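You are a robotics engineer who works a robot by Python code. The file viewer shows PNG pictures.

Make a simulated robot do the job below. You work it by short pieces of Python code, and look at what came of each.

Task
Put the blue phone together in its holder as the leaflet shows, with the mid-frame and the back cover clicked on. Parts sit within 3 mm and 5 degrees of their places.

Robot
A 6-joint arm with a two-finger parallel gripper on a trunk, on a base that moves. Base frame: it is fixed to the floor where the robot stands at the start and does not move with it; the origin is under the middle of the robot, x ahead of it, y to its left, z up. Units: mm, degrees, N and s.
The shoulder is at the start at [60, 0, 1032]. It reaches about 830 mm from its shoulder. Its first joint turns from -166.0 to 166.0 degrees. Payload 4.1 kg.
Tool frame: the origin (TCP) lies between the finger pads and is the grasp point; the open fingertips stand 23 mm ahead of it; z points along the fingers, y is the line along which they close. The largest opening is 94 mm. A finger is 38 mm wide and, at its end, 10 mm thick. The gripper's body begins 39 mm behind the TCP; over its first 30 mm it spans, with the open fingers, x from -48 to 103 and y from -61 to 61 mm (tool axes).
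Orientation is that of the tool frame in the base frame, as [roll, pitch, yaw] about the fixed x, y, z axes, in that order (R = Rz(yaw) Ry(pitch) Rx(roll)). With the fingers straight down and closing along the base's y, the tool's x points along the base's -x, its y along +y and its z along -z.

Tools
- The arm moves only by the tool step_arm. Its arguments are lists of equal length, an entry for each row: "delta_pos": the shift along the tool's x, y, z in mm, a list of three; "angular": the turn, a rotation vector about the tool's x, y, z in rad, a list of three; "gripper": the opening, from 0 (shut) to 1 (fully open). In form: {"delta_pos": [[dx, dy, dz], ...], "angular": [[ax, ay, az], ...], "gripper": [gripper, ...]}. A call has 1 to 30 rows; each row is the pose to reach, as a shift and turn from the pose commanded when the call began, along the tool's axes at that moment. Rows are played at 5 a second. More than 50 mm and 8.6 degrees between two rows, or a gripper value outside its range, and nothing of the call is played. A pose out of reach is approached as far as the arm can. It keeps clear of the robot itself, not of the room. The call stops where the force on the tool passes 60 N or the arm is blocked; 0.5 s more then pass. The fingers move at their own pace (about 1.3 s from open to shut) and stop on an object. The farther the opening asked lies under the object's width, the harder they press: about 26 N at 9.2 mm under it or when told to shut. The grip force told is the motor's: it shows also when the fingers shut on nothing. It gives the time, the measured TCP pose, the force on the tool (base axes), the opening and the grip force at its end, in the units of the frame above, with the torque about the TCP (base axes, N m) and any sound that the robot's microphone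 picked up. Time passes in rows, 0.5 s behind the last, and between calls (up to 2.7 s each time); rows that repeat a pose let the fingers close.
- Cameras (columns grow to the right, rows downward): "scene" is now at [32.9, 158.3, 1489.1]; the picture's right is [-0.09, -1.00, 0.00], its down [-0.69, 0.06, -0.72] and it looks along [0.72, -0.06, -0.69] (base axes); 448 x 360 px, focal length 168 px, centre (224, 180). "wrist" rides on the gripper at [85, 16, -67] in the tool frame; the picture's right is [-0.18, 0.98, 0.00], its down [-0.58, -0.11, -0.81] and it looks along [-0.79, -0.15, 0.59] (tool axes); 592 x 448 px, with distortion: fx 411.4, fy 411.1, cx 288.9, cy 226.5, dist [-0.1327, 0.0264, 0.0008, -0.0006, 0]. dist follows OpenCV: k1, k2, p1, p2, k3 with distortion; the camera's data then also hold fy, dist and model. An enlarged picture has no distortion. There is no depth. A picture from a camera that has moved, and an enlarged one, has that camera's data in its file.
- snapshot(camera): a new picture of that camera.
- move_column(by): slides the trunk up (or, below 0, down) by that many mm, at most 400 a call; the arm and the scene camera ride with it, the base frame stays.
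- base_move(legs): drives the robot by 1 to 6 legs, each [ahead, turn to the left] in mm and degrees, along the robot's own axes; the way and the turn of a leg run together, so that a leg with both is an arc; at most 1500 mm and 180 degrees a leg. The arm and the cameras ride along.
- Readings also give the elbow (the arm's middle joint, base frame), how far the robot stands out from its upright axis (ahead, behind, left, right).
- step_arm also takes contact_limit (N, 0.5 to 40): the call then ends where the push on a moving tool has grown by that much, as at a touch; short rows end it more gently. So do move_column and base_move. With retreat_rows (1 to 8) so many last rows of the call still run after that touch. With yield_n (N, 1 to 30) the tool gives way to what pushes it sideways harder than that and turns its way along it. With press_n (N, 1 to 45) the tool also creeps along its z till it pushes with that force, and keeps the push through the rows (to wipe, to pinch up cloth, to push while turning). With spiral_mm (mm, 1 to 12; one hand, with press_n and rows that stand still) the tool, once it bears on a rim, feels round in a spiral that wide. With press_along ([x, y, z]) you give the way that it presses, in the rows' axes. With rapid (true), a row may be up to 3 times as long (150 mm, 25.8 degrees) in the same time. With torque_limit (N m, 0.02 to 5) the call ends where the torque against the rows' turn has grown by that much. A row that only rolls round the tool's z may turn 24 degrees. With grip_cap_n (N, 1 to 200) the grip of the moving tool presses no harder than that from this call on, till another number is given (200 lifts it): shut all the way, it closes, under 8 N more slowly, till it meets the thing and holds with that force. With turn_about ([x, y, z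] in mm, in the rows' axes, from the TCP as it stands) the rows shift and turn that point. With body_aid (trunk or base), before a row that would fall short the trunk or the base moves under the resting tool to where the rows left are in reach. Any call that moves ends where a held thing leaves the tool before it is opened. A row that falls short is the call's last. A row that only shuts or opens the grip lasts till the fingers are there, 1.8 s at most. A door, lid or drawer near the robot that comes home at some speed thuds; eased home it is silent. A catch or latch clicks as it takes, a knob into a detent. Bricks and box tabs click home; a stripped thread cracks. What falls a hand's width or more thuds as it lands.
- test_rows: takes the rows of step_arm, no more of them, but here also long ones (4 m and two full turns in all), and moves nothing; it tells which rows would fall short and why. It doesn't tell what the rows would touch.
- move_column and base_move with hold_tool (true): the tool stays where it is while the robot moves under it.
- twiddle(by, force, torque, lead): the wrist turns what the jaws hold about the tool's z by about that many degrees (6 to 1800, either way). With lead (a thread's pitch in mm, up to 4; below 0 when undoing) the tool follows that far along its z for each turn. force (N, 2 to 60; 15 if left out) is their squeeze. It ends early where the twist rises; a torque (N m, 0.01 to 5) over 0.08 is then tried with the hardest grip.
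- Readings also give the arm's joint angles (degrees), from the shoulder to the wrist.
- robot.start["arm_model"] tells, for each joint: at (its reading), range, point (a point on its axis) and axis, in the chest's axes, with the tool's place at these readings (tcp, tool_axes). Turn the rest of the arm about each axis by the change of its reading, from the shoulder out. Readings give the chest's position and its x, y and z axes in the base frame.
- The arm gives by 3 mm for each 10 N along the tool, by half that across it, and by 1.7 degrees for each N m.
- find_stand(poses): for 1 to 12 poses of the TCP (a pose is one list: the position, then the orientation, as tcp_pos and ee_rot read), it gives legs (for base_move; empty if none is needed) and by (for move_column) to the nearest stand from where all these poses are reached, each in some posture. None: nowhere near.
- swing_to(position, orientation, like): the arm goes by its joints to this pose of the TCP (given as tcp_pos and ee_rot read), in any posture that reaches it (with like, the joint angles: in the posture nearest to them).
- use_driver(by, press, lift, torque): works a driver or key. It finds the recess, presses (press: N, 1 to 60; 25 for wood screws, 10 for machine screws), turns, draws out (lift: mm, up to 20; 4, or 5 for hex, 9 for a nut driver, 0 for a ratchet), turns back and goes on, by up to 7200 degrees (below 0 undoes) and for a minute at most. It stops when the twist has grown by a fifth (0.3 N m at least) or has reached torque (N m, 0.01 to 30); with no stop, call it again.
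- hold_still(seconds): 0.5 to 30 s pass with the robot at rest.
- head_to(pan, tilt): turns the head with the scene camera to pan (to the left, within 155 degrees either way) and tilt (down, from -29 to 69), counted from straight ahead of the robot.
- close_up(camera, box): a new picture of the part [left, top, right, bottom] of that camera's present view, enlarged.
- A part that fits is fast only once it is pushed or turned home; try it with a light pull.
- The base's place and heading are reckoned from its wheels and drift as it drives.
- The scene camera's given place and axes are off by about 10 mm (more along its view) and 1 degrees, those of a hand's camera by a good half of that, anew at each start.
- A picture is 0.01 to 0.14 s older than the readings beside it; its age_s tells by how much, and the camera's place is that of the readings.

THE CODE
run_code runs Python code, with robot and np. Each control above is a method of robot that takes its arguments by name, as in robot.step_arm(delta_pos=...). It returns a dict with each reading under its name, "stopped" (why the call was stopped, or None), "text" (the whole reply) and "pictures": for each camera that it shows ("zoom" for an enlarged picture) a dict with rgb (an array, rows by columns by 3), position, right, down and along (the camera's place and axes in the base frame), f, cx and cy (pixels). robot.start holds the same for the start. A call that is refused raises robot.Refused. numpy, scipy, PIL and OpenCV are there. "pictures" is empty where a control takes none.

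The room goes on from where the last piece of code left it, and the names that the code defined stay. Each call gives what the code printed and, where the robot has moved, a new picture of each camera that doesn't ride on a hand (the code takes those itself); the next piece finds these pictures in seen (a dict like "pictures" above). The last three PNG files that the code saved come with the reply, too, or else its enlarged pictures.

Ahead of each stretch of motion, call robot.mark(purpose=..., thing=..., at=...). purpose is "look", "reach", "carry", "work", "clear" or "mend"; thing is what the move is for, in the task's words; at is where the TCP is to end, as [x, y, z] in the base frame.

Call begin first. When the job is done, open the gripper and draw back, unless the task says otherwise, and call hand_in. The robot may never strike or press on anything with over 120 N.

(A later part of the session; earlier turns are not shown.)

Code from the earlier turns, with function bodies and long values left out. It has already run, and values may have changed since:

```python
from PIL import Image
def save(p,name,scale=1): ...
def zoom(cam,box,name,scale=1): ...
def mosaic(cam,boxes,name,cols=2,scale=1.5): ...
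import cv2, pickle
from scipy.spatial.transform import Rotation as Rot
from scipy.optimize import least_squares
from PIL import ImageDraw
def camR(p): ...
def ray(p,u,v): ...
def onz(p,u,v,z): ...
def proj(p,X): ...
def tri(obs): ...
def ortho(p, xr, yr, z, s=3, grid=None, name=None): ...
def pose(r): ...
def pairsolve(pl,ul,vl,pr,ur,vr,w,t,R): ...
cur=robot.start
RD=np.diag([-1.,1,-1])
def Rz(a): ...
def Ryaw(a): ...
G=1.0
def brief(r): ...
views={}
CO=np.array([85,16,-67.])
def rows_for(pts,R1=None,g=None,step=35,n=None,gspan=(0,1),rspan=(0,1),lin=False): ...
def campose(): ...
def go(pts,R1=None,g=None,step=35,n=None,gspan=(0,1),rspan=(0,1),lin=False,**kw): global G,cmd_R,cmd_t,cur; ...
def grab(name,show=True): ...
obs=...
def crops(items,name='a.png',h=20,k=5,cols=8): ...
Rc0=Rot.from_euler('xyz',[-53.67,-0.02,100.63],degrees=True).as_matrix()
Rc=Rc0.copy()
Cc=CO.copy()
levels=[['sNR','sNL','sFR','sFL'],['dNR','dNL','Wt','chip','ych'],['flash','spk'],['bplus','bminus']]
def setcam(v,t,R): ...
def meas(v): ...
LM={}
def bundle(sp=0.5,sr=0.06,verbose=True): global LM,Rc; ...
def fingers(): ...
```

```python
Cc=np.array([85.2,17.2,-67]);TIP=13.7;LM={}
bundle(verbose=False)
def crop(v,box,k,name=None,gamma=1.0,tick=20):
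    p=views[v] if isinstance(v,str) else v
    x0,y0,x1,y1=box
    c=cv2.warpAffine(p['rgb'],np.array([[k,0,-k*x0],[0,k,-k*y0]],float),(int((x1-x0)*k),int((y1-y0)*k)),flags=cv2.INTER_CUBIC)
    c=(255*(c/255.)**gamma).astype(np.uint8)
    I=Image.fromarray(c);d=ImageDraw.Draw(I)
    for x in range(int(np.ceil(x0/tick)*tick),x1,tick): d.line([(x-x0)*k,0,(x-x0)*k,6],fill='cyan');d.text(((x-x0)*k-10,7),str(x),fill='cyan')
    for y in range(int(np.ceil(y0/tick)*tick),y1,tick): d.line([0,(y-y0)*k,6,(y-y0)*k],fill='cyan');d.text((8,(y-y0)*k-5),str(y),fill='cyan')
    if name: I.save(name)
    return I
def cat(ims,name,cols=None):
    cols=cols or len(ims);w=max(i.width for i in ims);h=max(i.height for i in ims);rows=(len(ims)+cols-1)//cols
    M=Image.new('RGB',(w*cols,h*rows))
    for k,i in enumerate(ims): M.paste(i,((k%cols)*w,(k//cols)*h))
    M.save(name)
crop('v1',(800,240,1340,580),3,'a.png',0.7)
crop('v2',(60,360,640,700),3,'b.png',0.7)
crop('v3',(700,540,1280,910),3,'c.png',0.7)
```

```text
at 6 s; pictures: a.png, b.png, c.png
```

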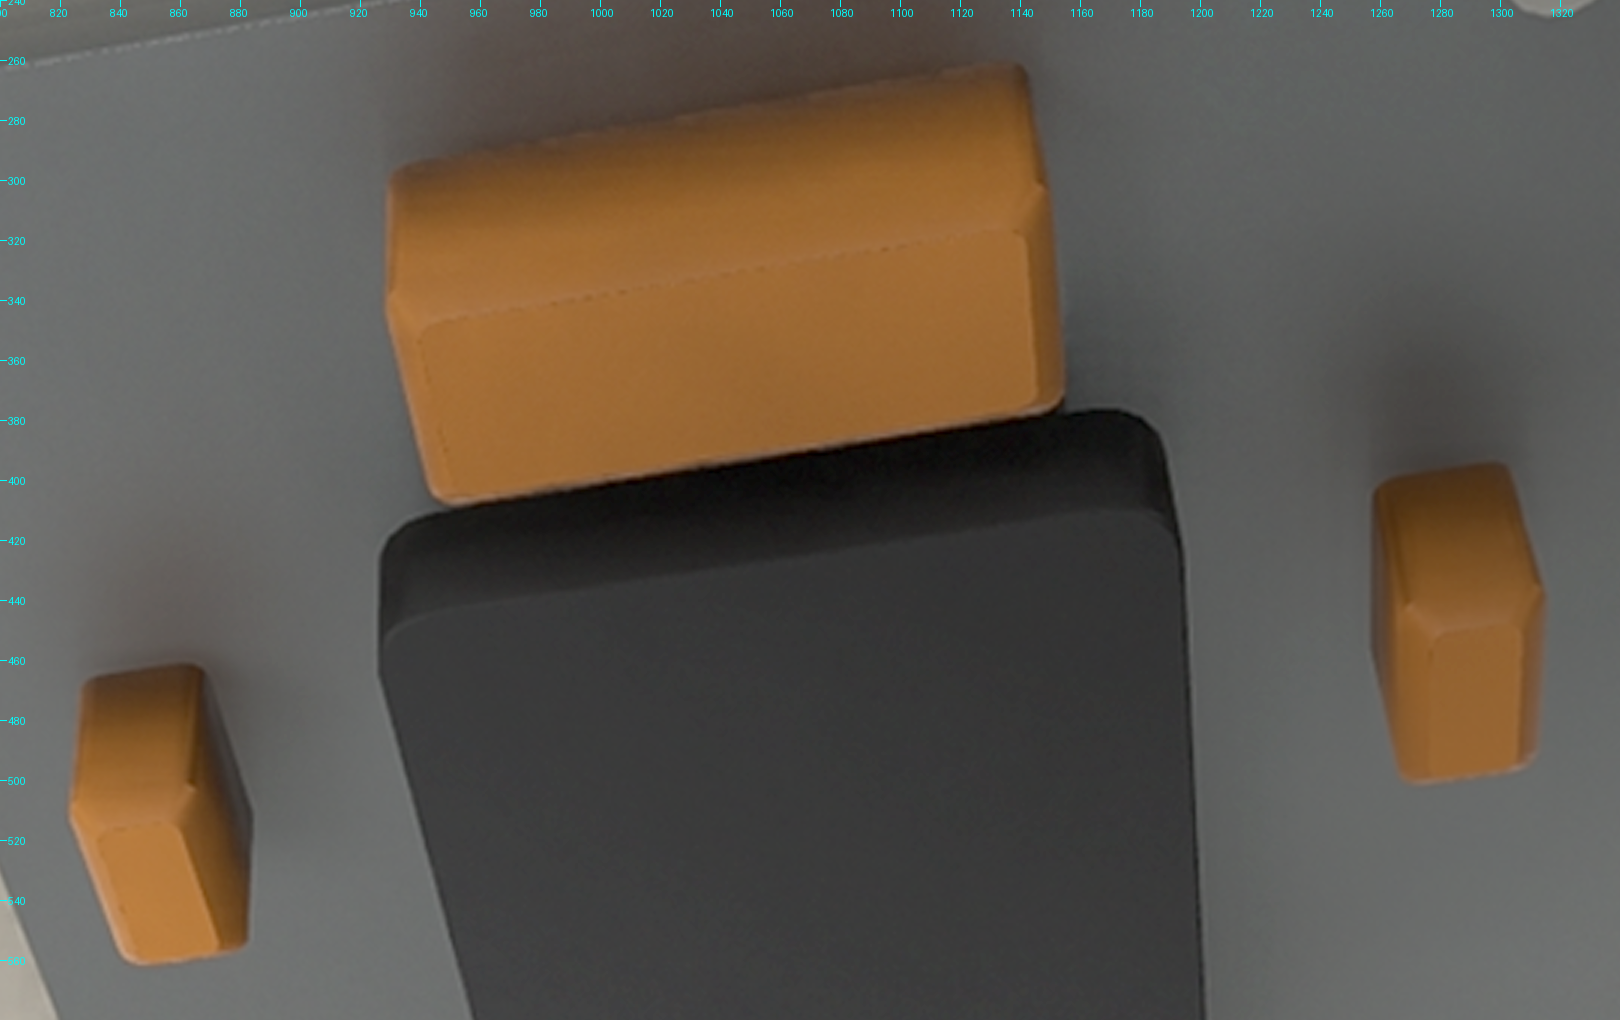

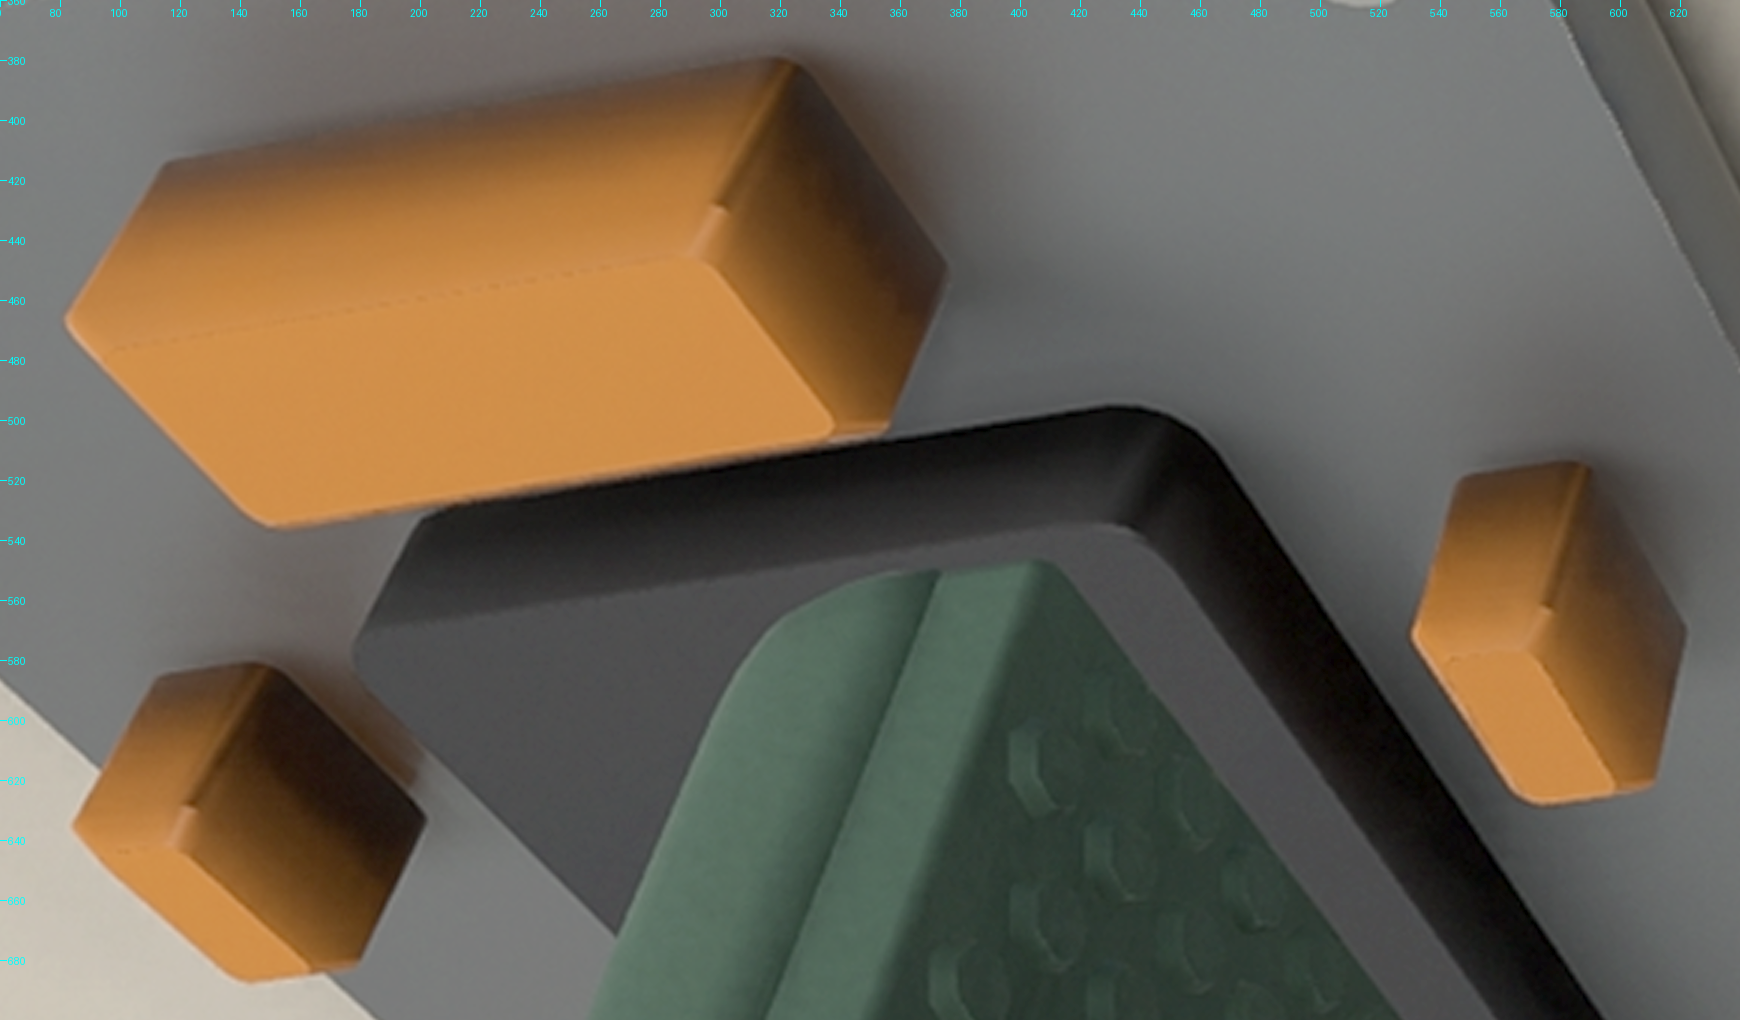

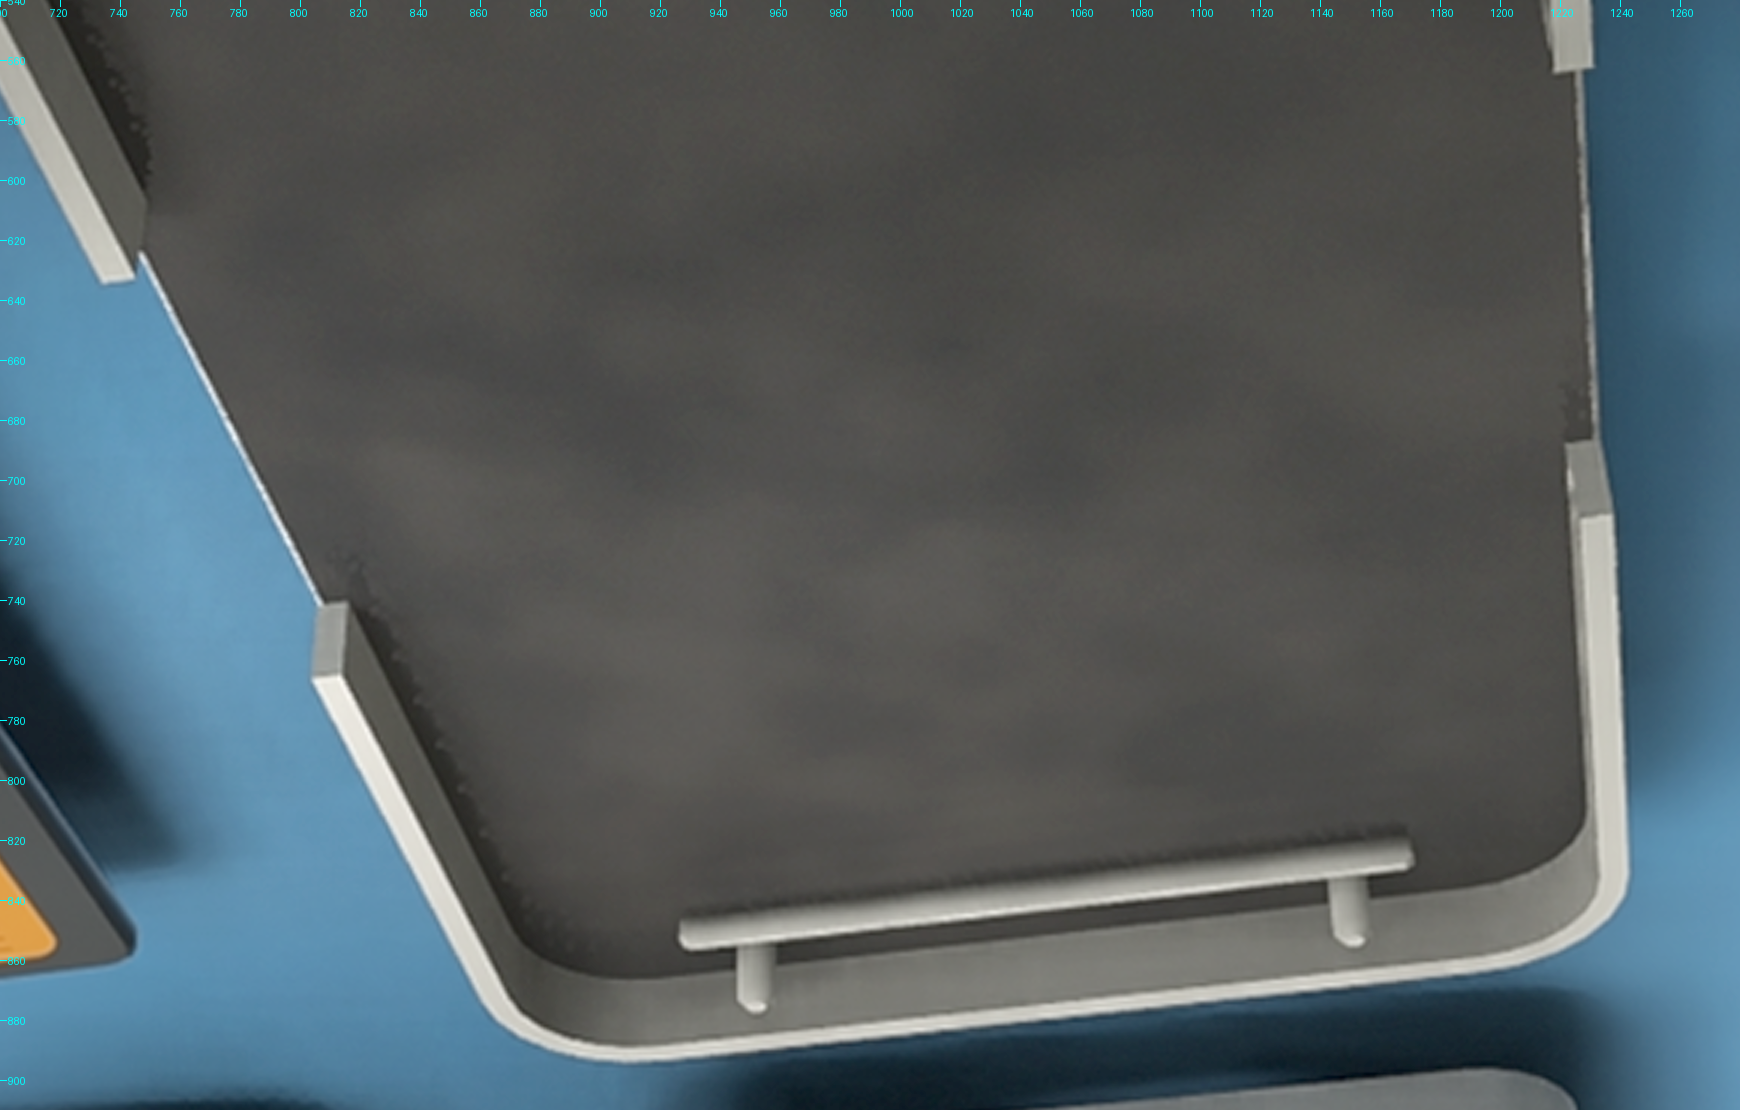

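```python
V=views
def T(*a): 
    return tri([(V[a[i]],a[i+1],a[i+2]) for i in range(0,len(a),3)])
print('lug chamfer start',T('v1',1146.5,301.5,'v2',300,429.5),T('v1',864,502,'v2',123.5,629),T('v1',1312,435,'v2',575.5,562.5))
print('lug top',T('v1',1139.5,317.5,'v2',294,445.5),T('v1',858,513,'v2',119,642.5))
print('pad top',T('v1',1186,414,'v2',437,536))
cat([crop('v2',(1800,380,1980,740),3,gamma=.7),crop('v2',(1500,20,1860,380),3,gamma=.7)],'a.png')
crop('v3',(520,40,1240,320),2.5,'b.png',0.7)
for k in('sNR','sNL','sFR','sFL'):print(LM[k])
```

```text
lug chamfer start (array([ 327.7 , -148.75,  877.1 ]), [0.05, 0.05]) (array([ 358.06, -200.24,  876.96]), [0.01, 0.01]) (array([ 358.16, -123.36,  877.1 ]), [0.01, 0.01])
lug top (array([ 329.11, -150.05,  878.56]), [0.05, 0.05]) (array([ 359.39, -201.59,  878.27]), [0.13, 0.13])
pad top (array([ 352.29, -143.56,  873.61]), [0.22, 0.22])
[ 327.35 -209.35  865.72]
[ 327.59 -121.1   865.71]
[ 492.91 -209.35  865.76]
[ 493.6  -121.32  865.7 ]
at 6 s; pictures: b.png
```

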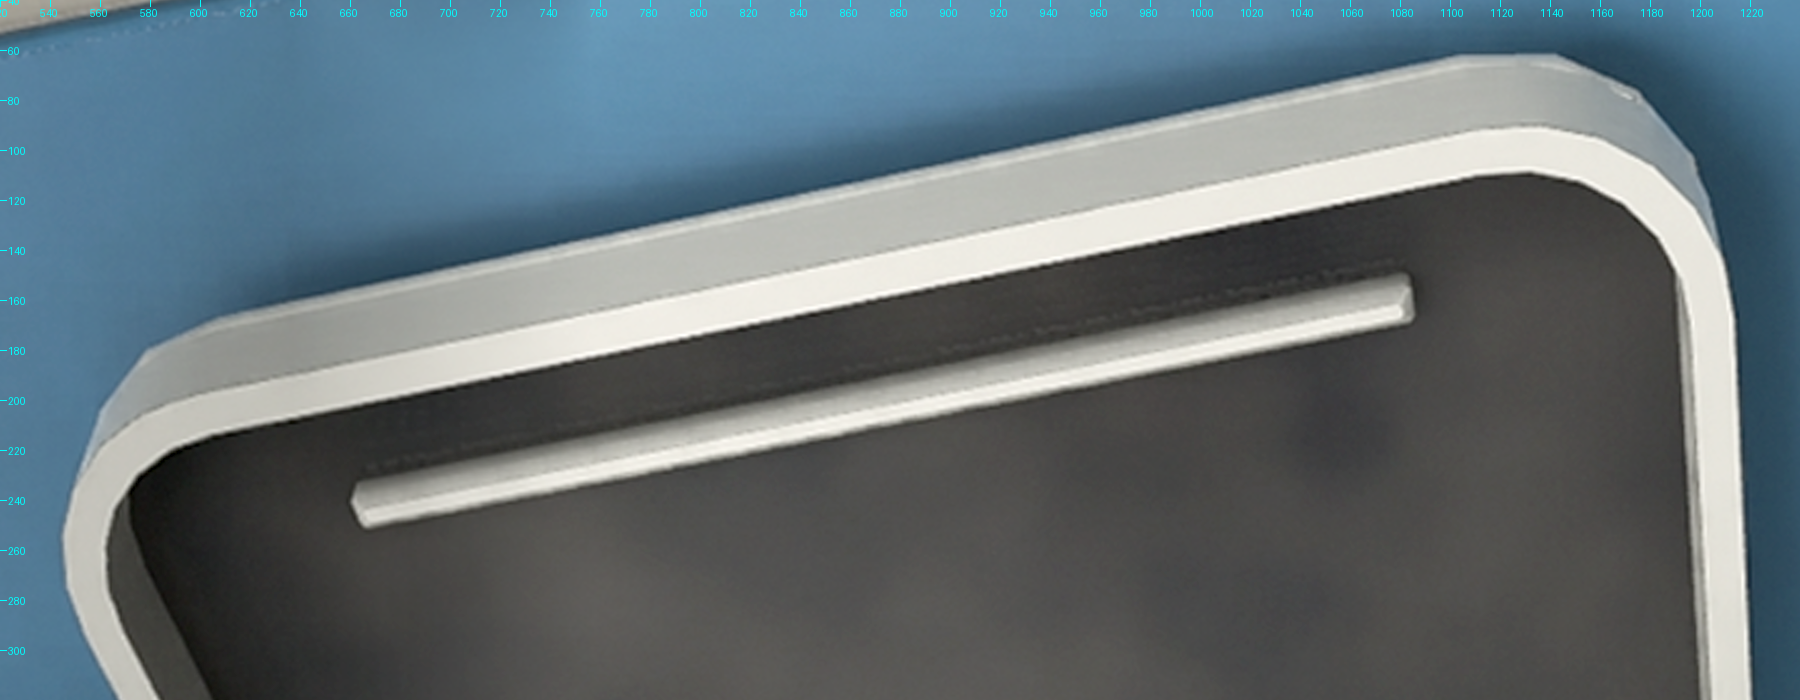

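```python
cat([crop('v2',(1800,380,1980,740),3,gamma=.7),crop('v2',(1500,20,1760,380),3,gamma=.7)],'d.png')
```

```text
at 6 s; pictures: d.png
```

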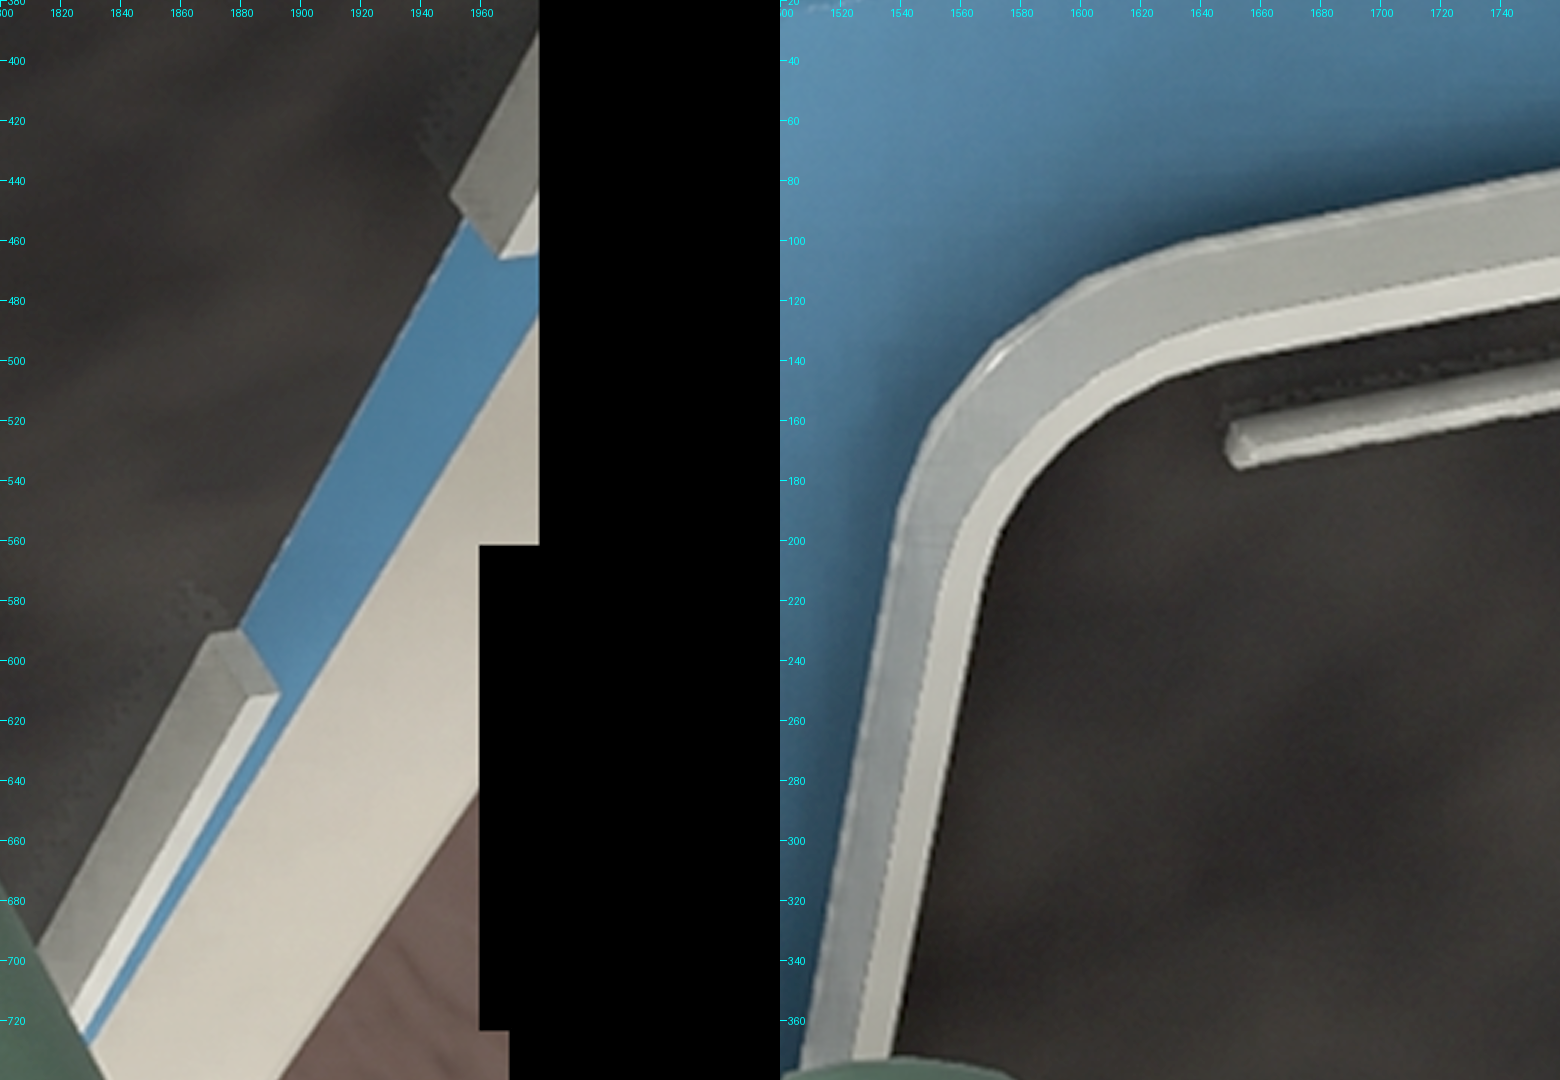

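```python
obs['v2'].update(n1=(1966.3,466),n2=(1882.7,612),n3=(1893.3,611),n4=(1869.7,591.5),rib=(1653,176))
obs['v3'].update(n1=(1218,563.7),n2=(1226.7,712),n3=(1237.7,711),n4=(1221.7,688),rib=(666.4,250.8))
levels.append(['n1','n2','n3'])
bundle()
for k in('n1','n2','n3','n4','rib'):print(k,LM[k])
ortho(V['v3'],(315,480),(0,95),LM['n2'][2],s=8,grid=10,name='e.png')
cat([ortho(V['v1'],(310,510),(-225,-105),877.05,s=6.5,grid=10),ortho(V['v1'],(310,510),(-225,-105),873.5,s=6.5,grid=10)],'f.png')
```

```text
cam rot [0.57 0.42 0.52] cost 11.048485104030794
v0 [ 0.27 -0.36  0.22 -0.01 -0.05 -0.03] {}
v1 [-0.02  0.64 -0.12  0.02 -0.01  0.01] {}
v2 [-1.13  0.34 -0.27  0.05  0.05 -0.01] {}
v3 [ 0.6  -0.62  0.18 -0.06  0.01  0.03] {}
n1 [383.92  81.03 872.39]
n2 [415.84  81.59 872.32]
n3 [415.9   83.23 872.33]
n4 [415.75  81.48 867.68]
rib [330.4   26.08 869.05]
at 6 s; pictures: e.png, f.png
```

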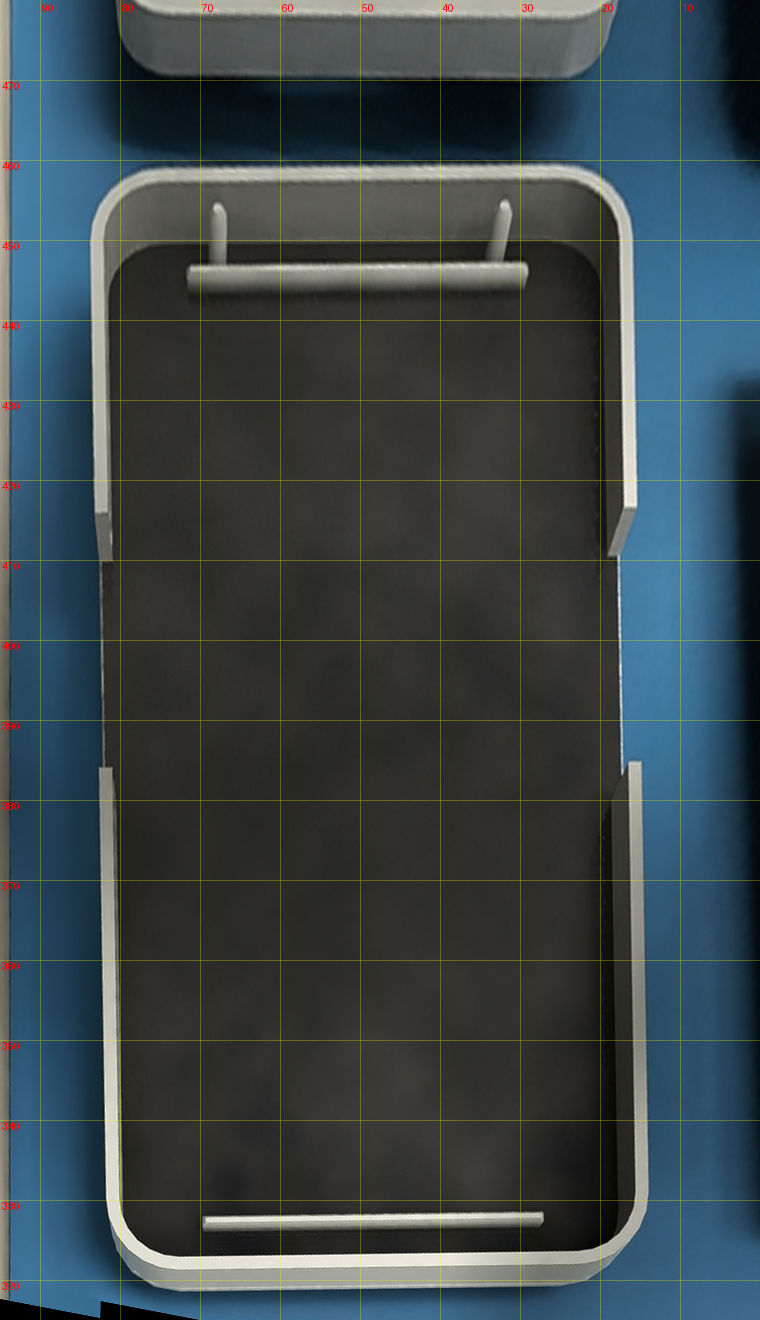

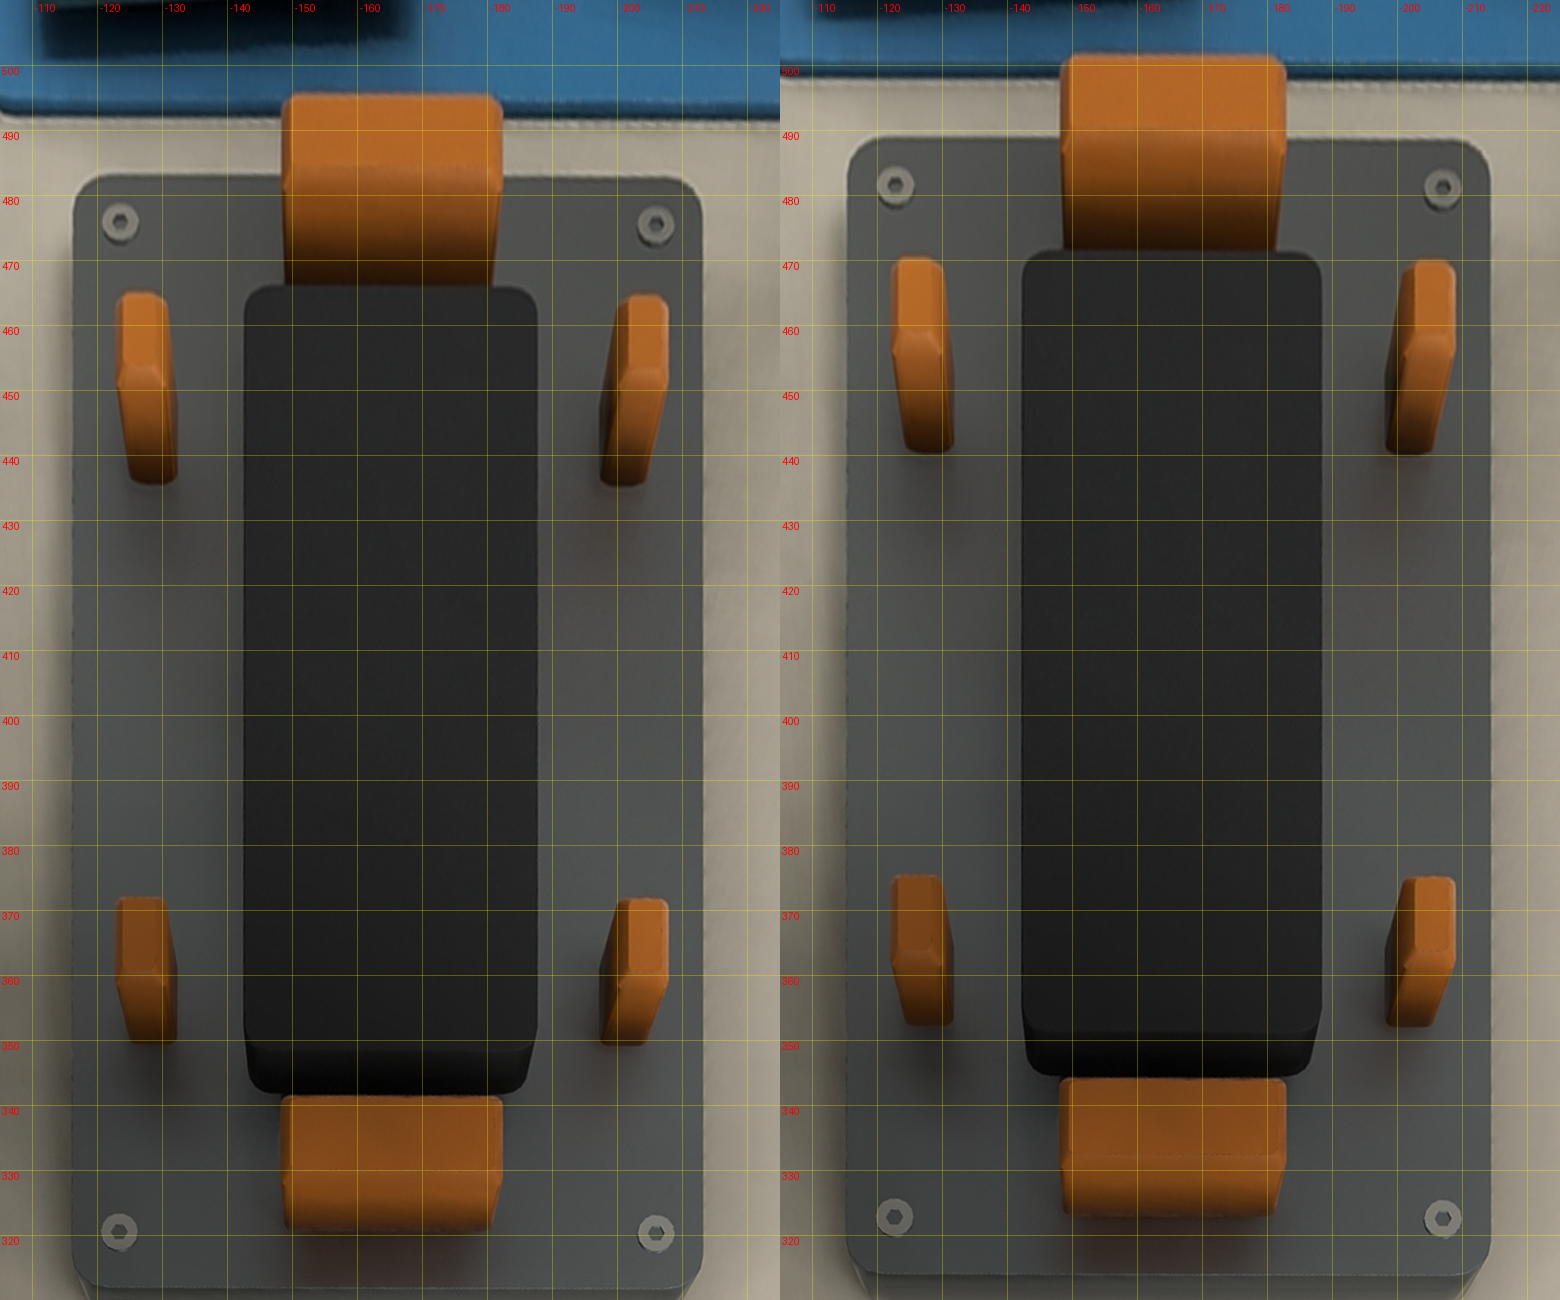

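```python
robot.mark(purpose='reach',thing='front frame',at=[384.4,48.8,879])
go([[378,49.2,903],[384.4,48.8,890]],Ryaw(0.83),step=20)
go([[384.4,48.8,879]],n=3,lin=True,contact_limit=4)
v=grab('v4')
```

```text
t 7.1 tcp [383.4, 49.5, 891.8] rot [-180.0, -0.1, -179.6] F [-0.1, 1.0, 0.4] T [-0.01, 0.02, 0.04] w 84.1 gf 0.1 stop None
   ["joints allow a turn about the tool's z of: [160.0, -180.0]"]
   cmd [384.4  48.8 890. ] cam-based [384.62  48.93 890.1 ]
t 8.0 tcp [382.8, 48.8, 880.2] rot [-180.0, -0.1, -179.6] F [-0.1, -0.4, -0.6] T [0.0, 0.0, 0.0] w 84.1 gf 0.1 stop None
   ["joints allow a turn about the tool's z of: [160.0, -180.0]"]
   cmd [384.4  48.8 879. ] cam-based [384.12  48.33 881.4 ]
at 8 s; pictures: scene, v4.png
```

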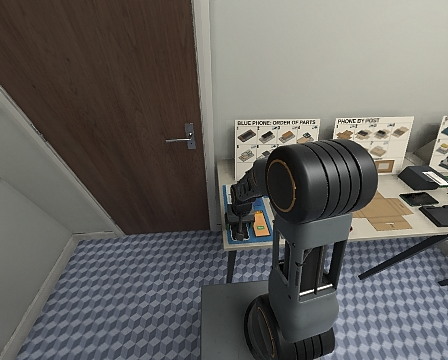

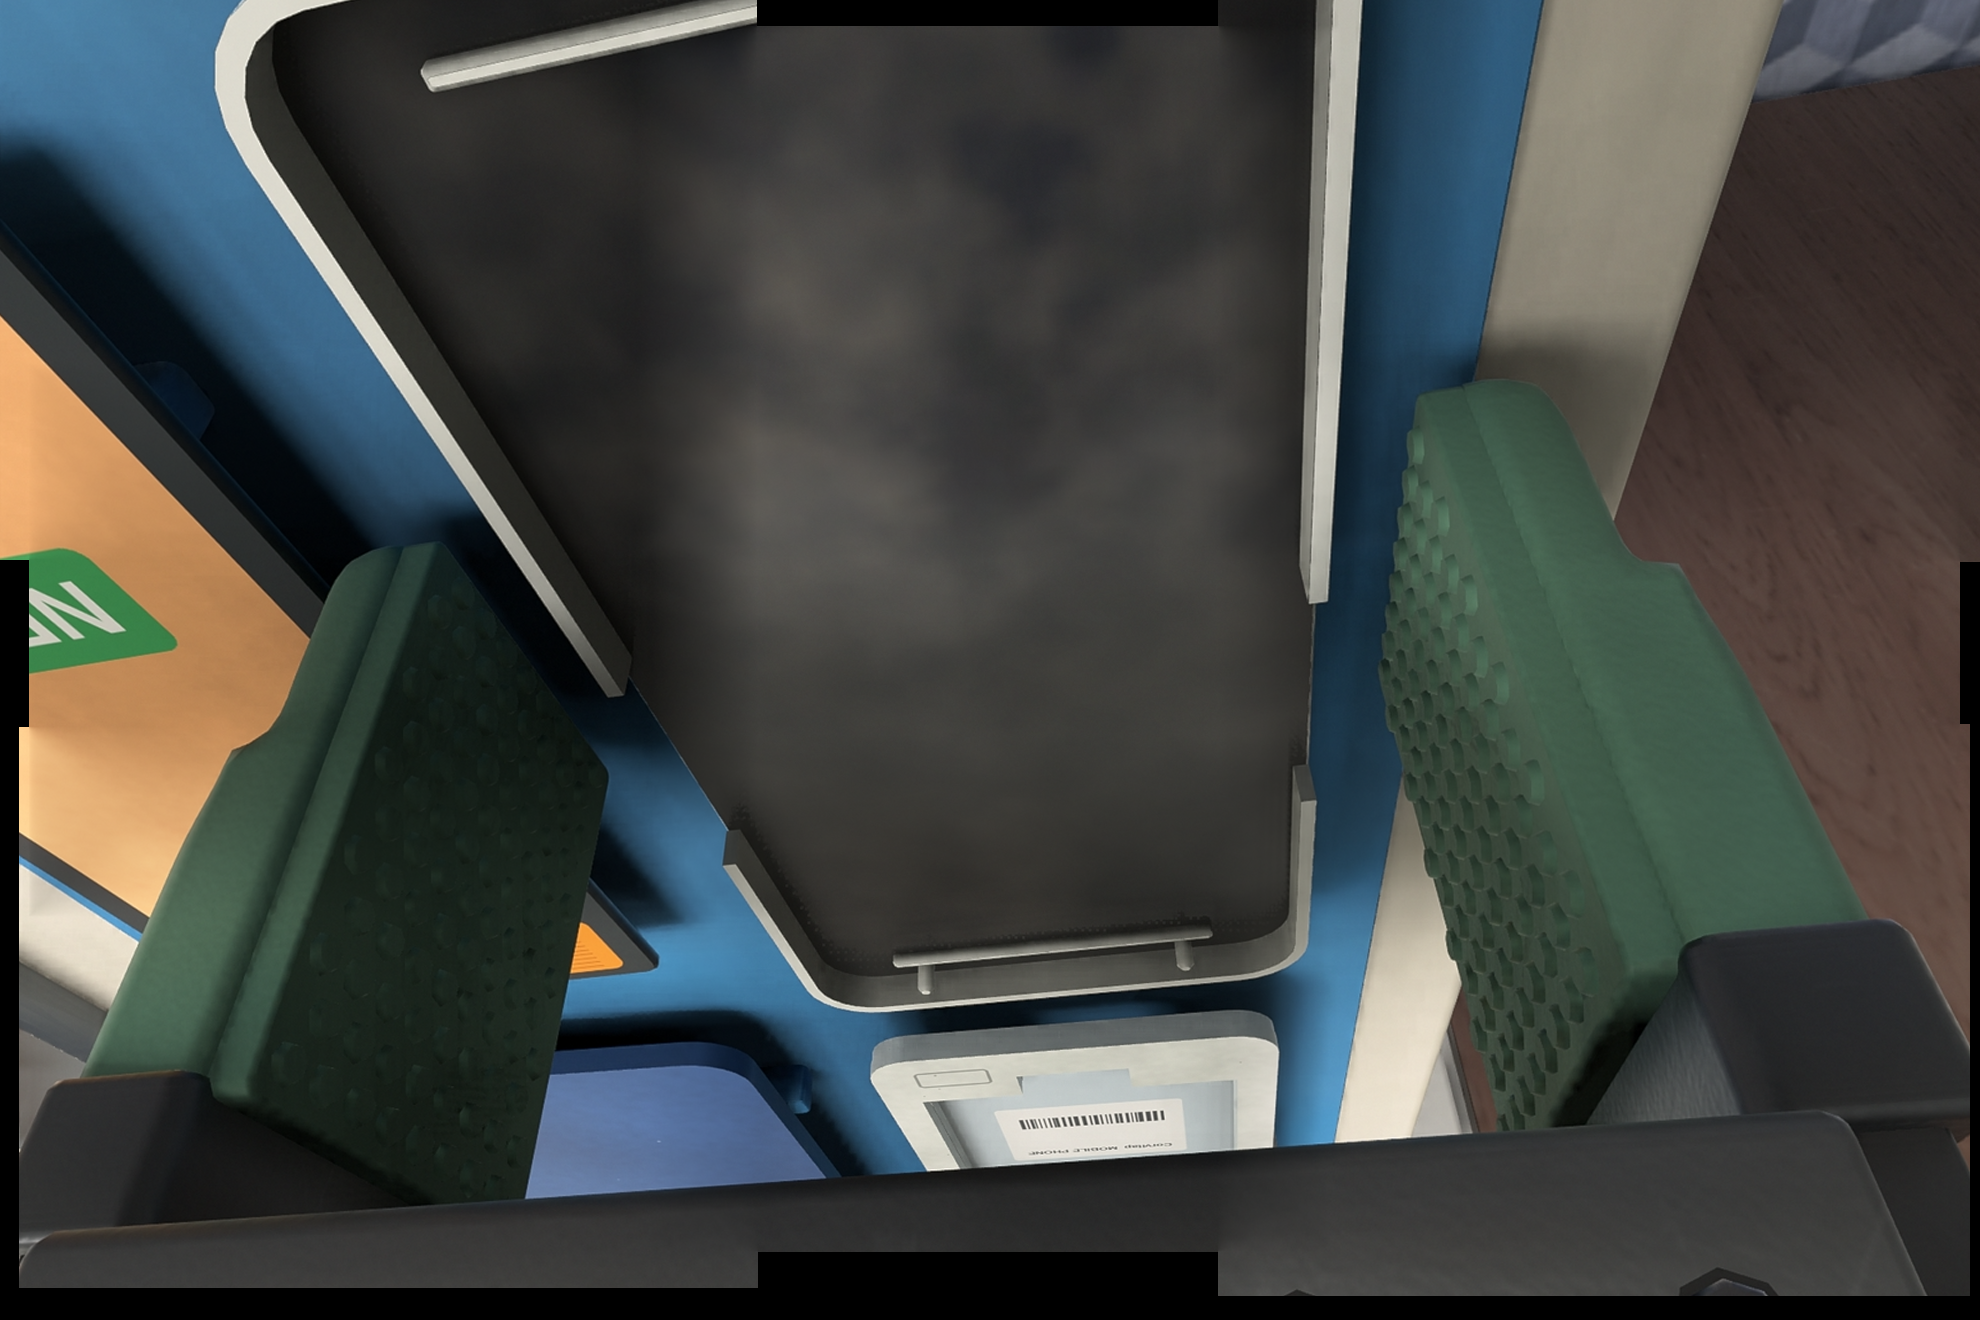

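```python
obs['v3'].update(m1=(744.8,632.7),m0=(734,634.5),n0=(1231,562.5),m2=(813.7,765),m3=(804,766.3),pR=(952.3,877),pL=(1151.7,855))
obs['v4']=dict(n1=(1309.5,603.5),n0=(1327.5,601.5),n2=(1301.5,801),n3=(1316,799.5),n4=(1293.5,766.5),m1=(623,694.5),m0=(608.5,696.5),m2=(735.5,863.5),m3=(723,865),pR=(925.5,993.5),pL=(1186.5,970),rib=(432,92))
levels[-1]+=['m0','m1','m2','m3','n0'];levels.append(['pR','pL'])
crops([(views[v],v+' '+k,*uv) for v in ('v3','v4') for k,uv in obs[v].items()],'g.png')
V['v4']['loose']=4
bundle()
for k in obs['v4']:print(k,LM[k])
print(V['v4']['et'],Rot.from_matrix(V['v4']['eR']@RD.T).as_euler('xyz',degrees=True))
```

```text
cam rot [0.57 0.41 0.49] cost 13.987916815990888
v0 [ 0.28 -0.34  0.26 -0.   -0.06 -0.03] {}
v1 [-0.02  0.63 -0.14  0.02 -0.01  0.01] {}
v2 [-1.15  0.35 -0.33  0.05  0.05 -0.  ] {}
v3 [ 0.54 -0.56  0.1  -0.05  0.02  0.04] {}
v4 [ 0.59 -0.89  1.66 -0.13 -0.09 -0.28] {}
n1 [383.99  81.12 872.17]
n0 [384.13  82.72 872.1 ]
n2 [415.94  81.68 872.1 ]
n3 [415.95  83.27 872.12]
n4 [415.86  81.58 867.48]
m1 [384.89  16.43 872.12]
m0 [384.96  14.89 872.1 ]
m2 [416.8   17.03 872.12]
m3 [416.86  15.46 872.11]
pR [454.46  31.99 872.45]
pL [454.11  67.95 872.45]
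rib [330.38  26.06 868.95]
[384.99  47.91 880.66] [-0.13 -0.08  0.55]
at 8 s; pictures: g.png
```

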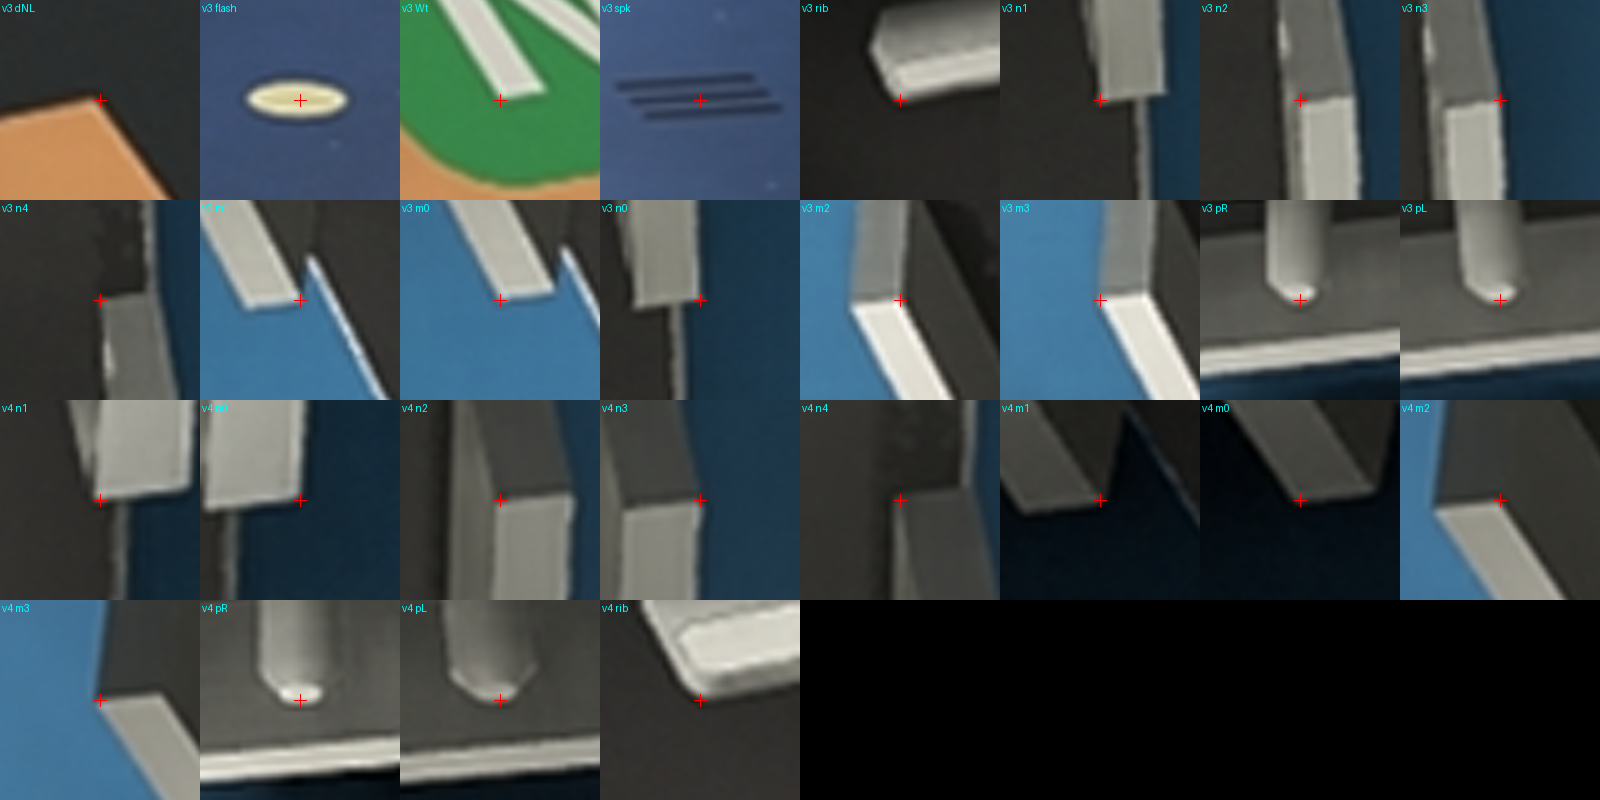

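```python
def grip(g,n=1,**kw):
    global cur,G
    cur=robot.step_arm(delta_pos=[[0,0,0]]*n,angular=[[0,0,0]]*n,gripper=[g]*n,**kw);G=g;brief(cur);return cur
grip(0.0,grip_cap_n=12)
if 62<cur['grip_width']<70:
    v=grab('v5',show=False)
    robot.mark(purpose='carry',thing='front frame',at=[405,-165.3,887])
    go([[385,46,903],[392,-20,915],[402,-140,912],[404.5,-165.3,898]],Ryaw(-0.3),step=35,rspan=(0.15,0.9))
    v=grab('v6')
```

```text
t 9.4 tcp [382.6, 49.1, 880.1] rot [-179.9, 0.0, -178.9] F [0.3, -0.2, 0.6] T [0.03, 0.03, -0.03] w 67.5 gf 9.8 stop None
   ['mean force: [-0.13, -0.18, 0.23]', "joints allow a turn about the tool's z of: [160.0, -180.0]"]
t 11.9 tcp [402.8, -166.1, 899.2] rot [180.0, -0.1, 179.8] F [0.0, -0.7, -0.8] T [0.04, -0.04, -0.01] w 67.5 gf 12.9 stop None
   ["joints allow a turn about the tool's z of: [190.0, -140.0]"]
   cmd [ 404.5 -165.3  898. ] cam-based [ 404.62 -167.54  899.2 ]
at 12 s; pictures: scene, v6.png
```

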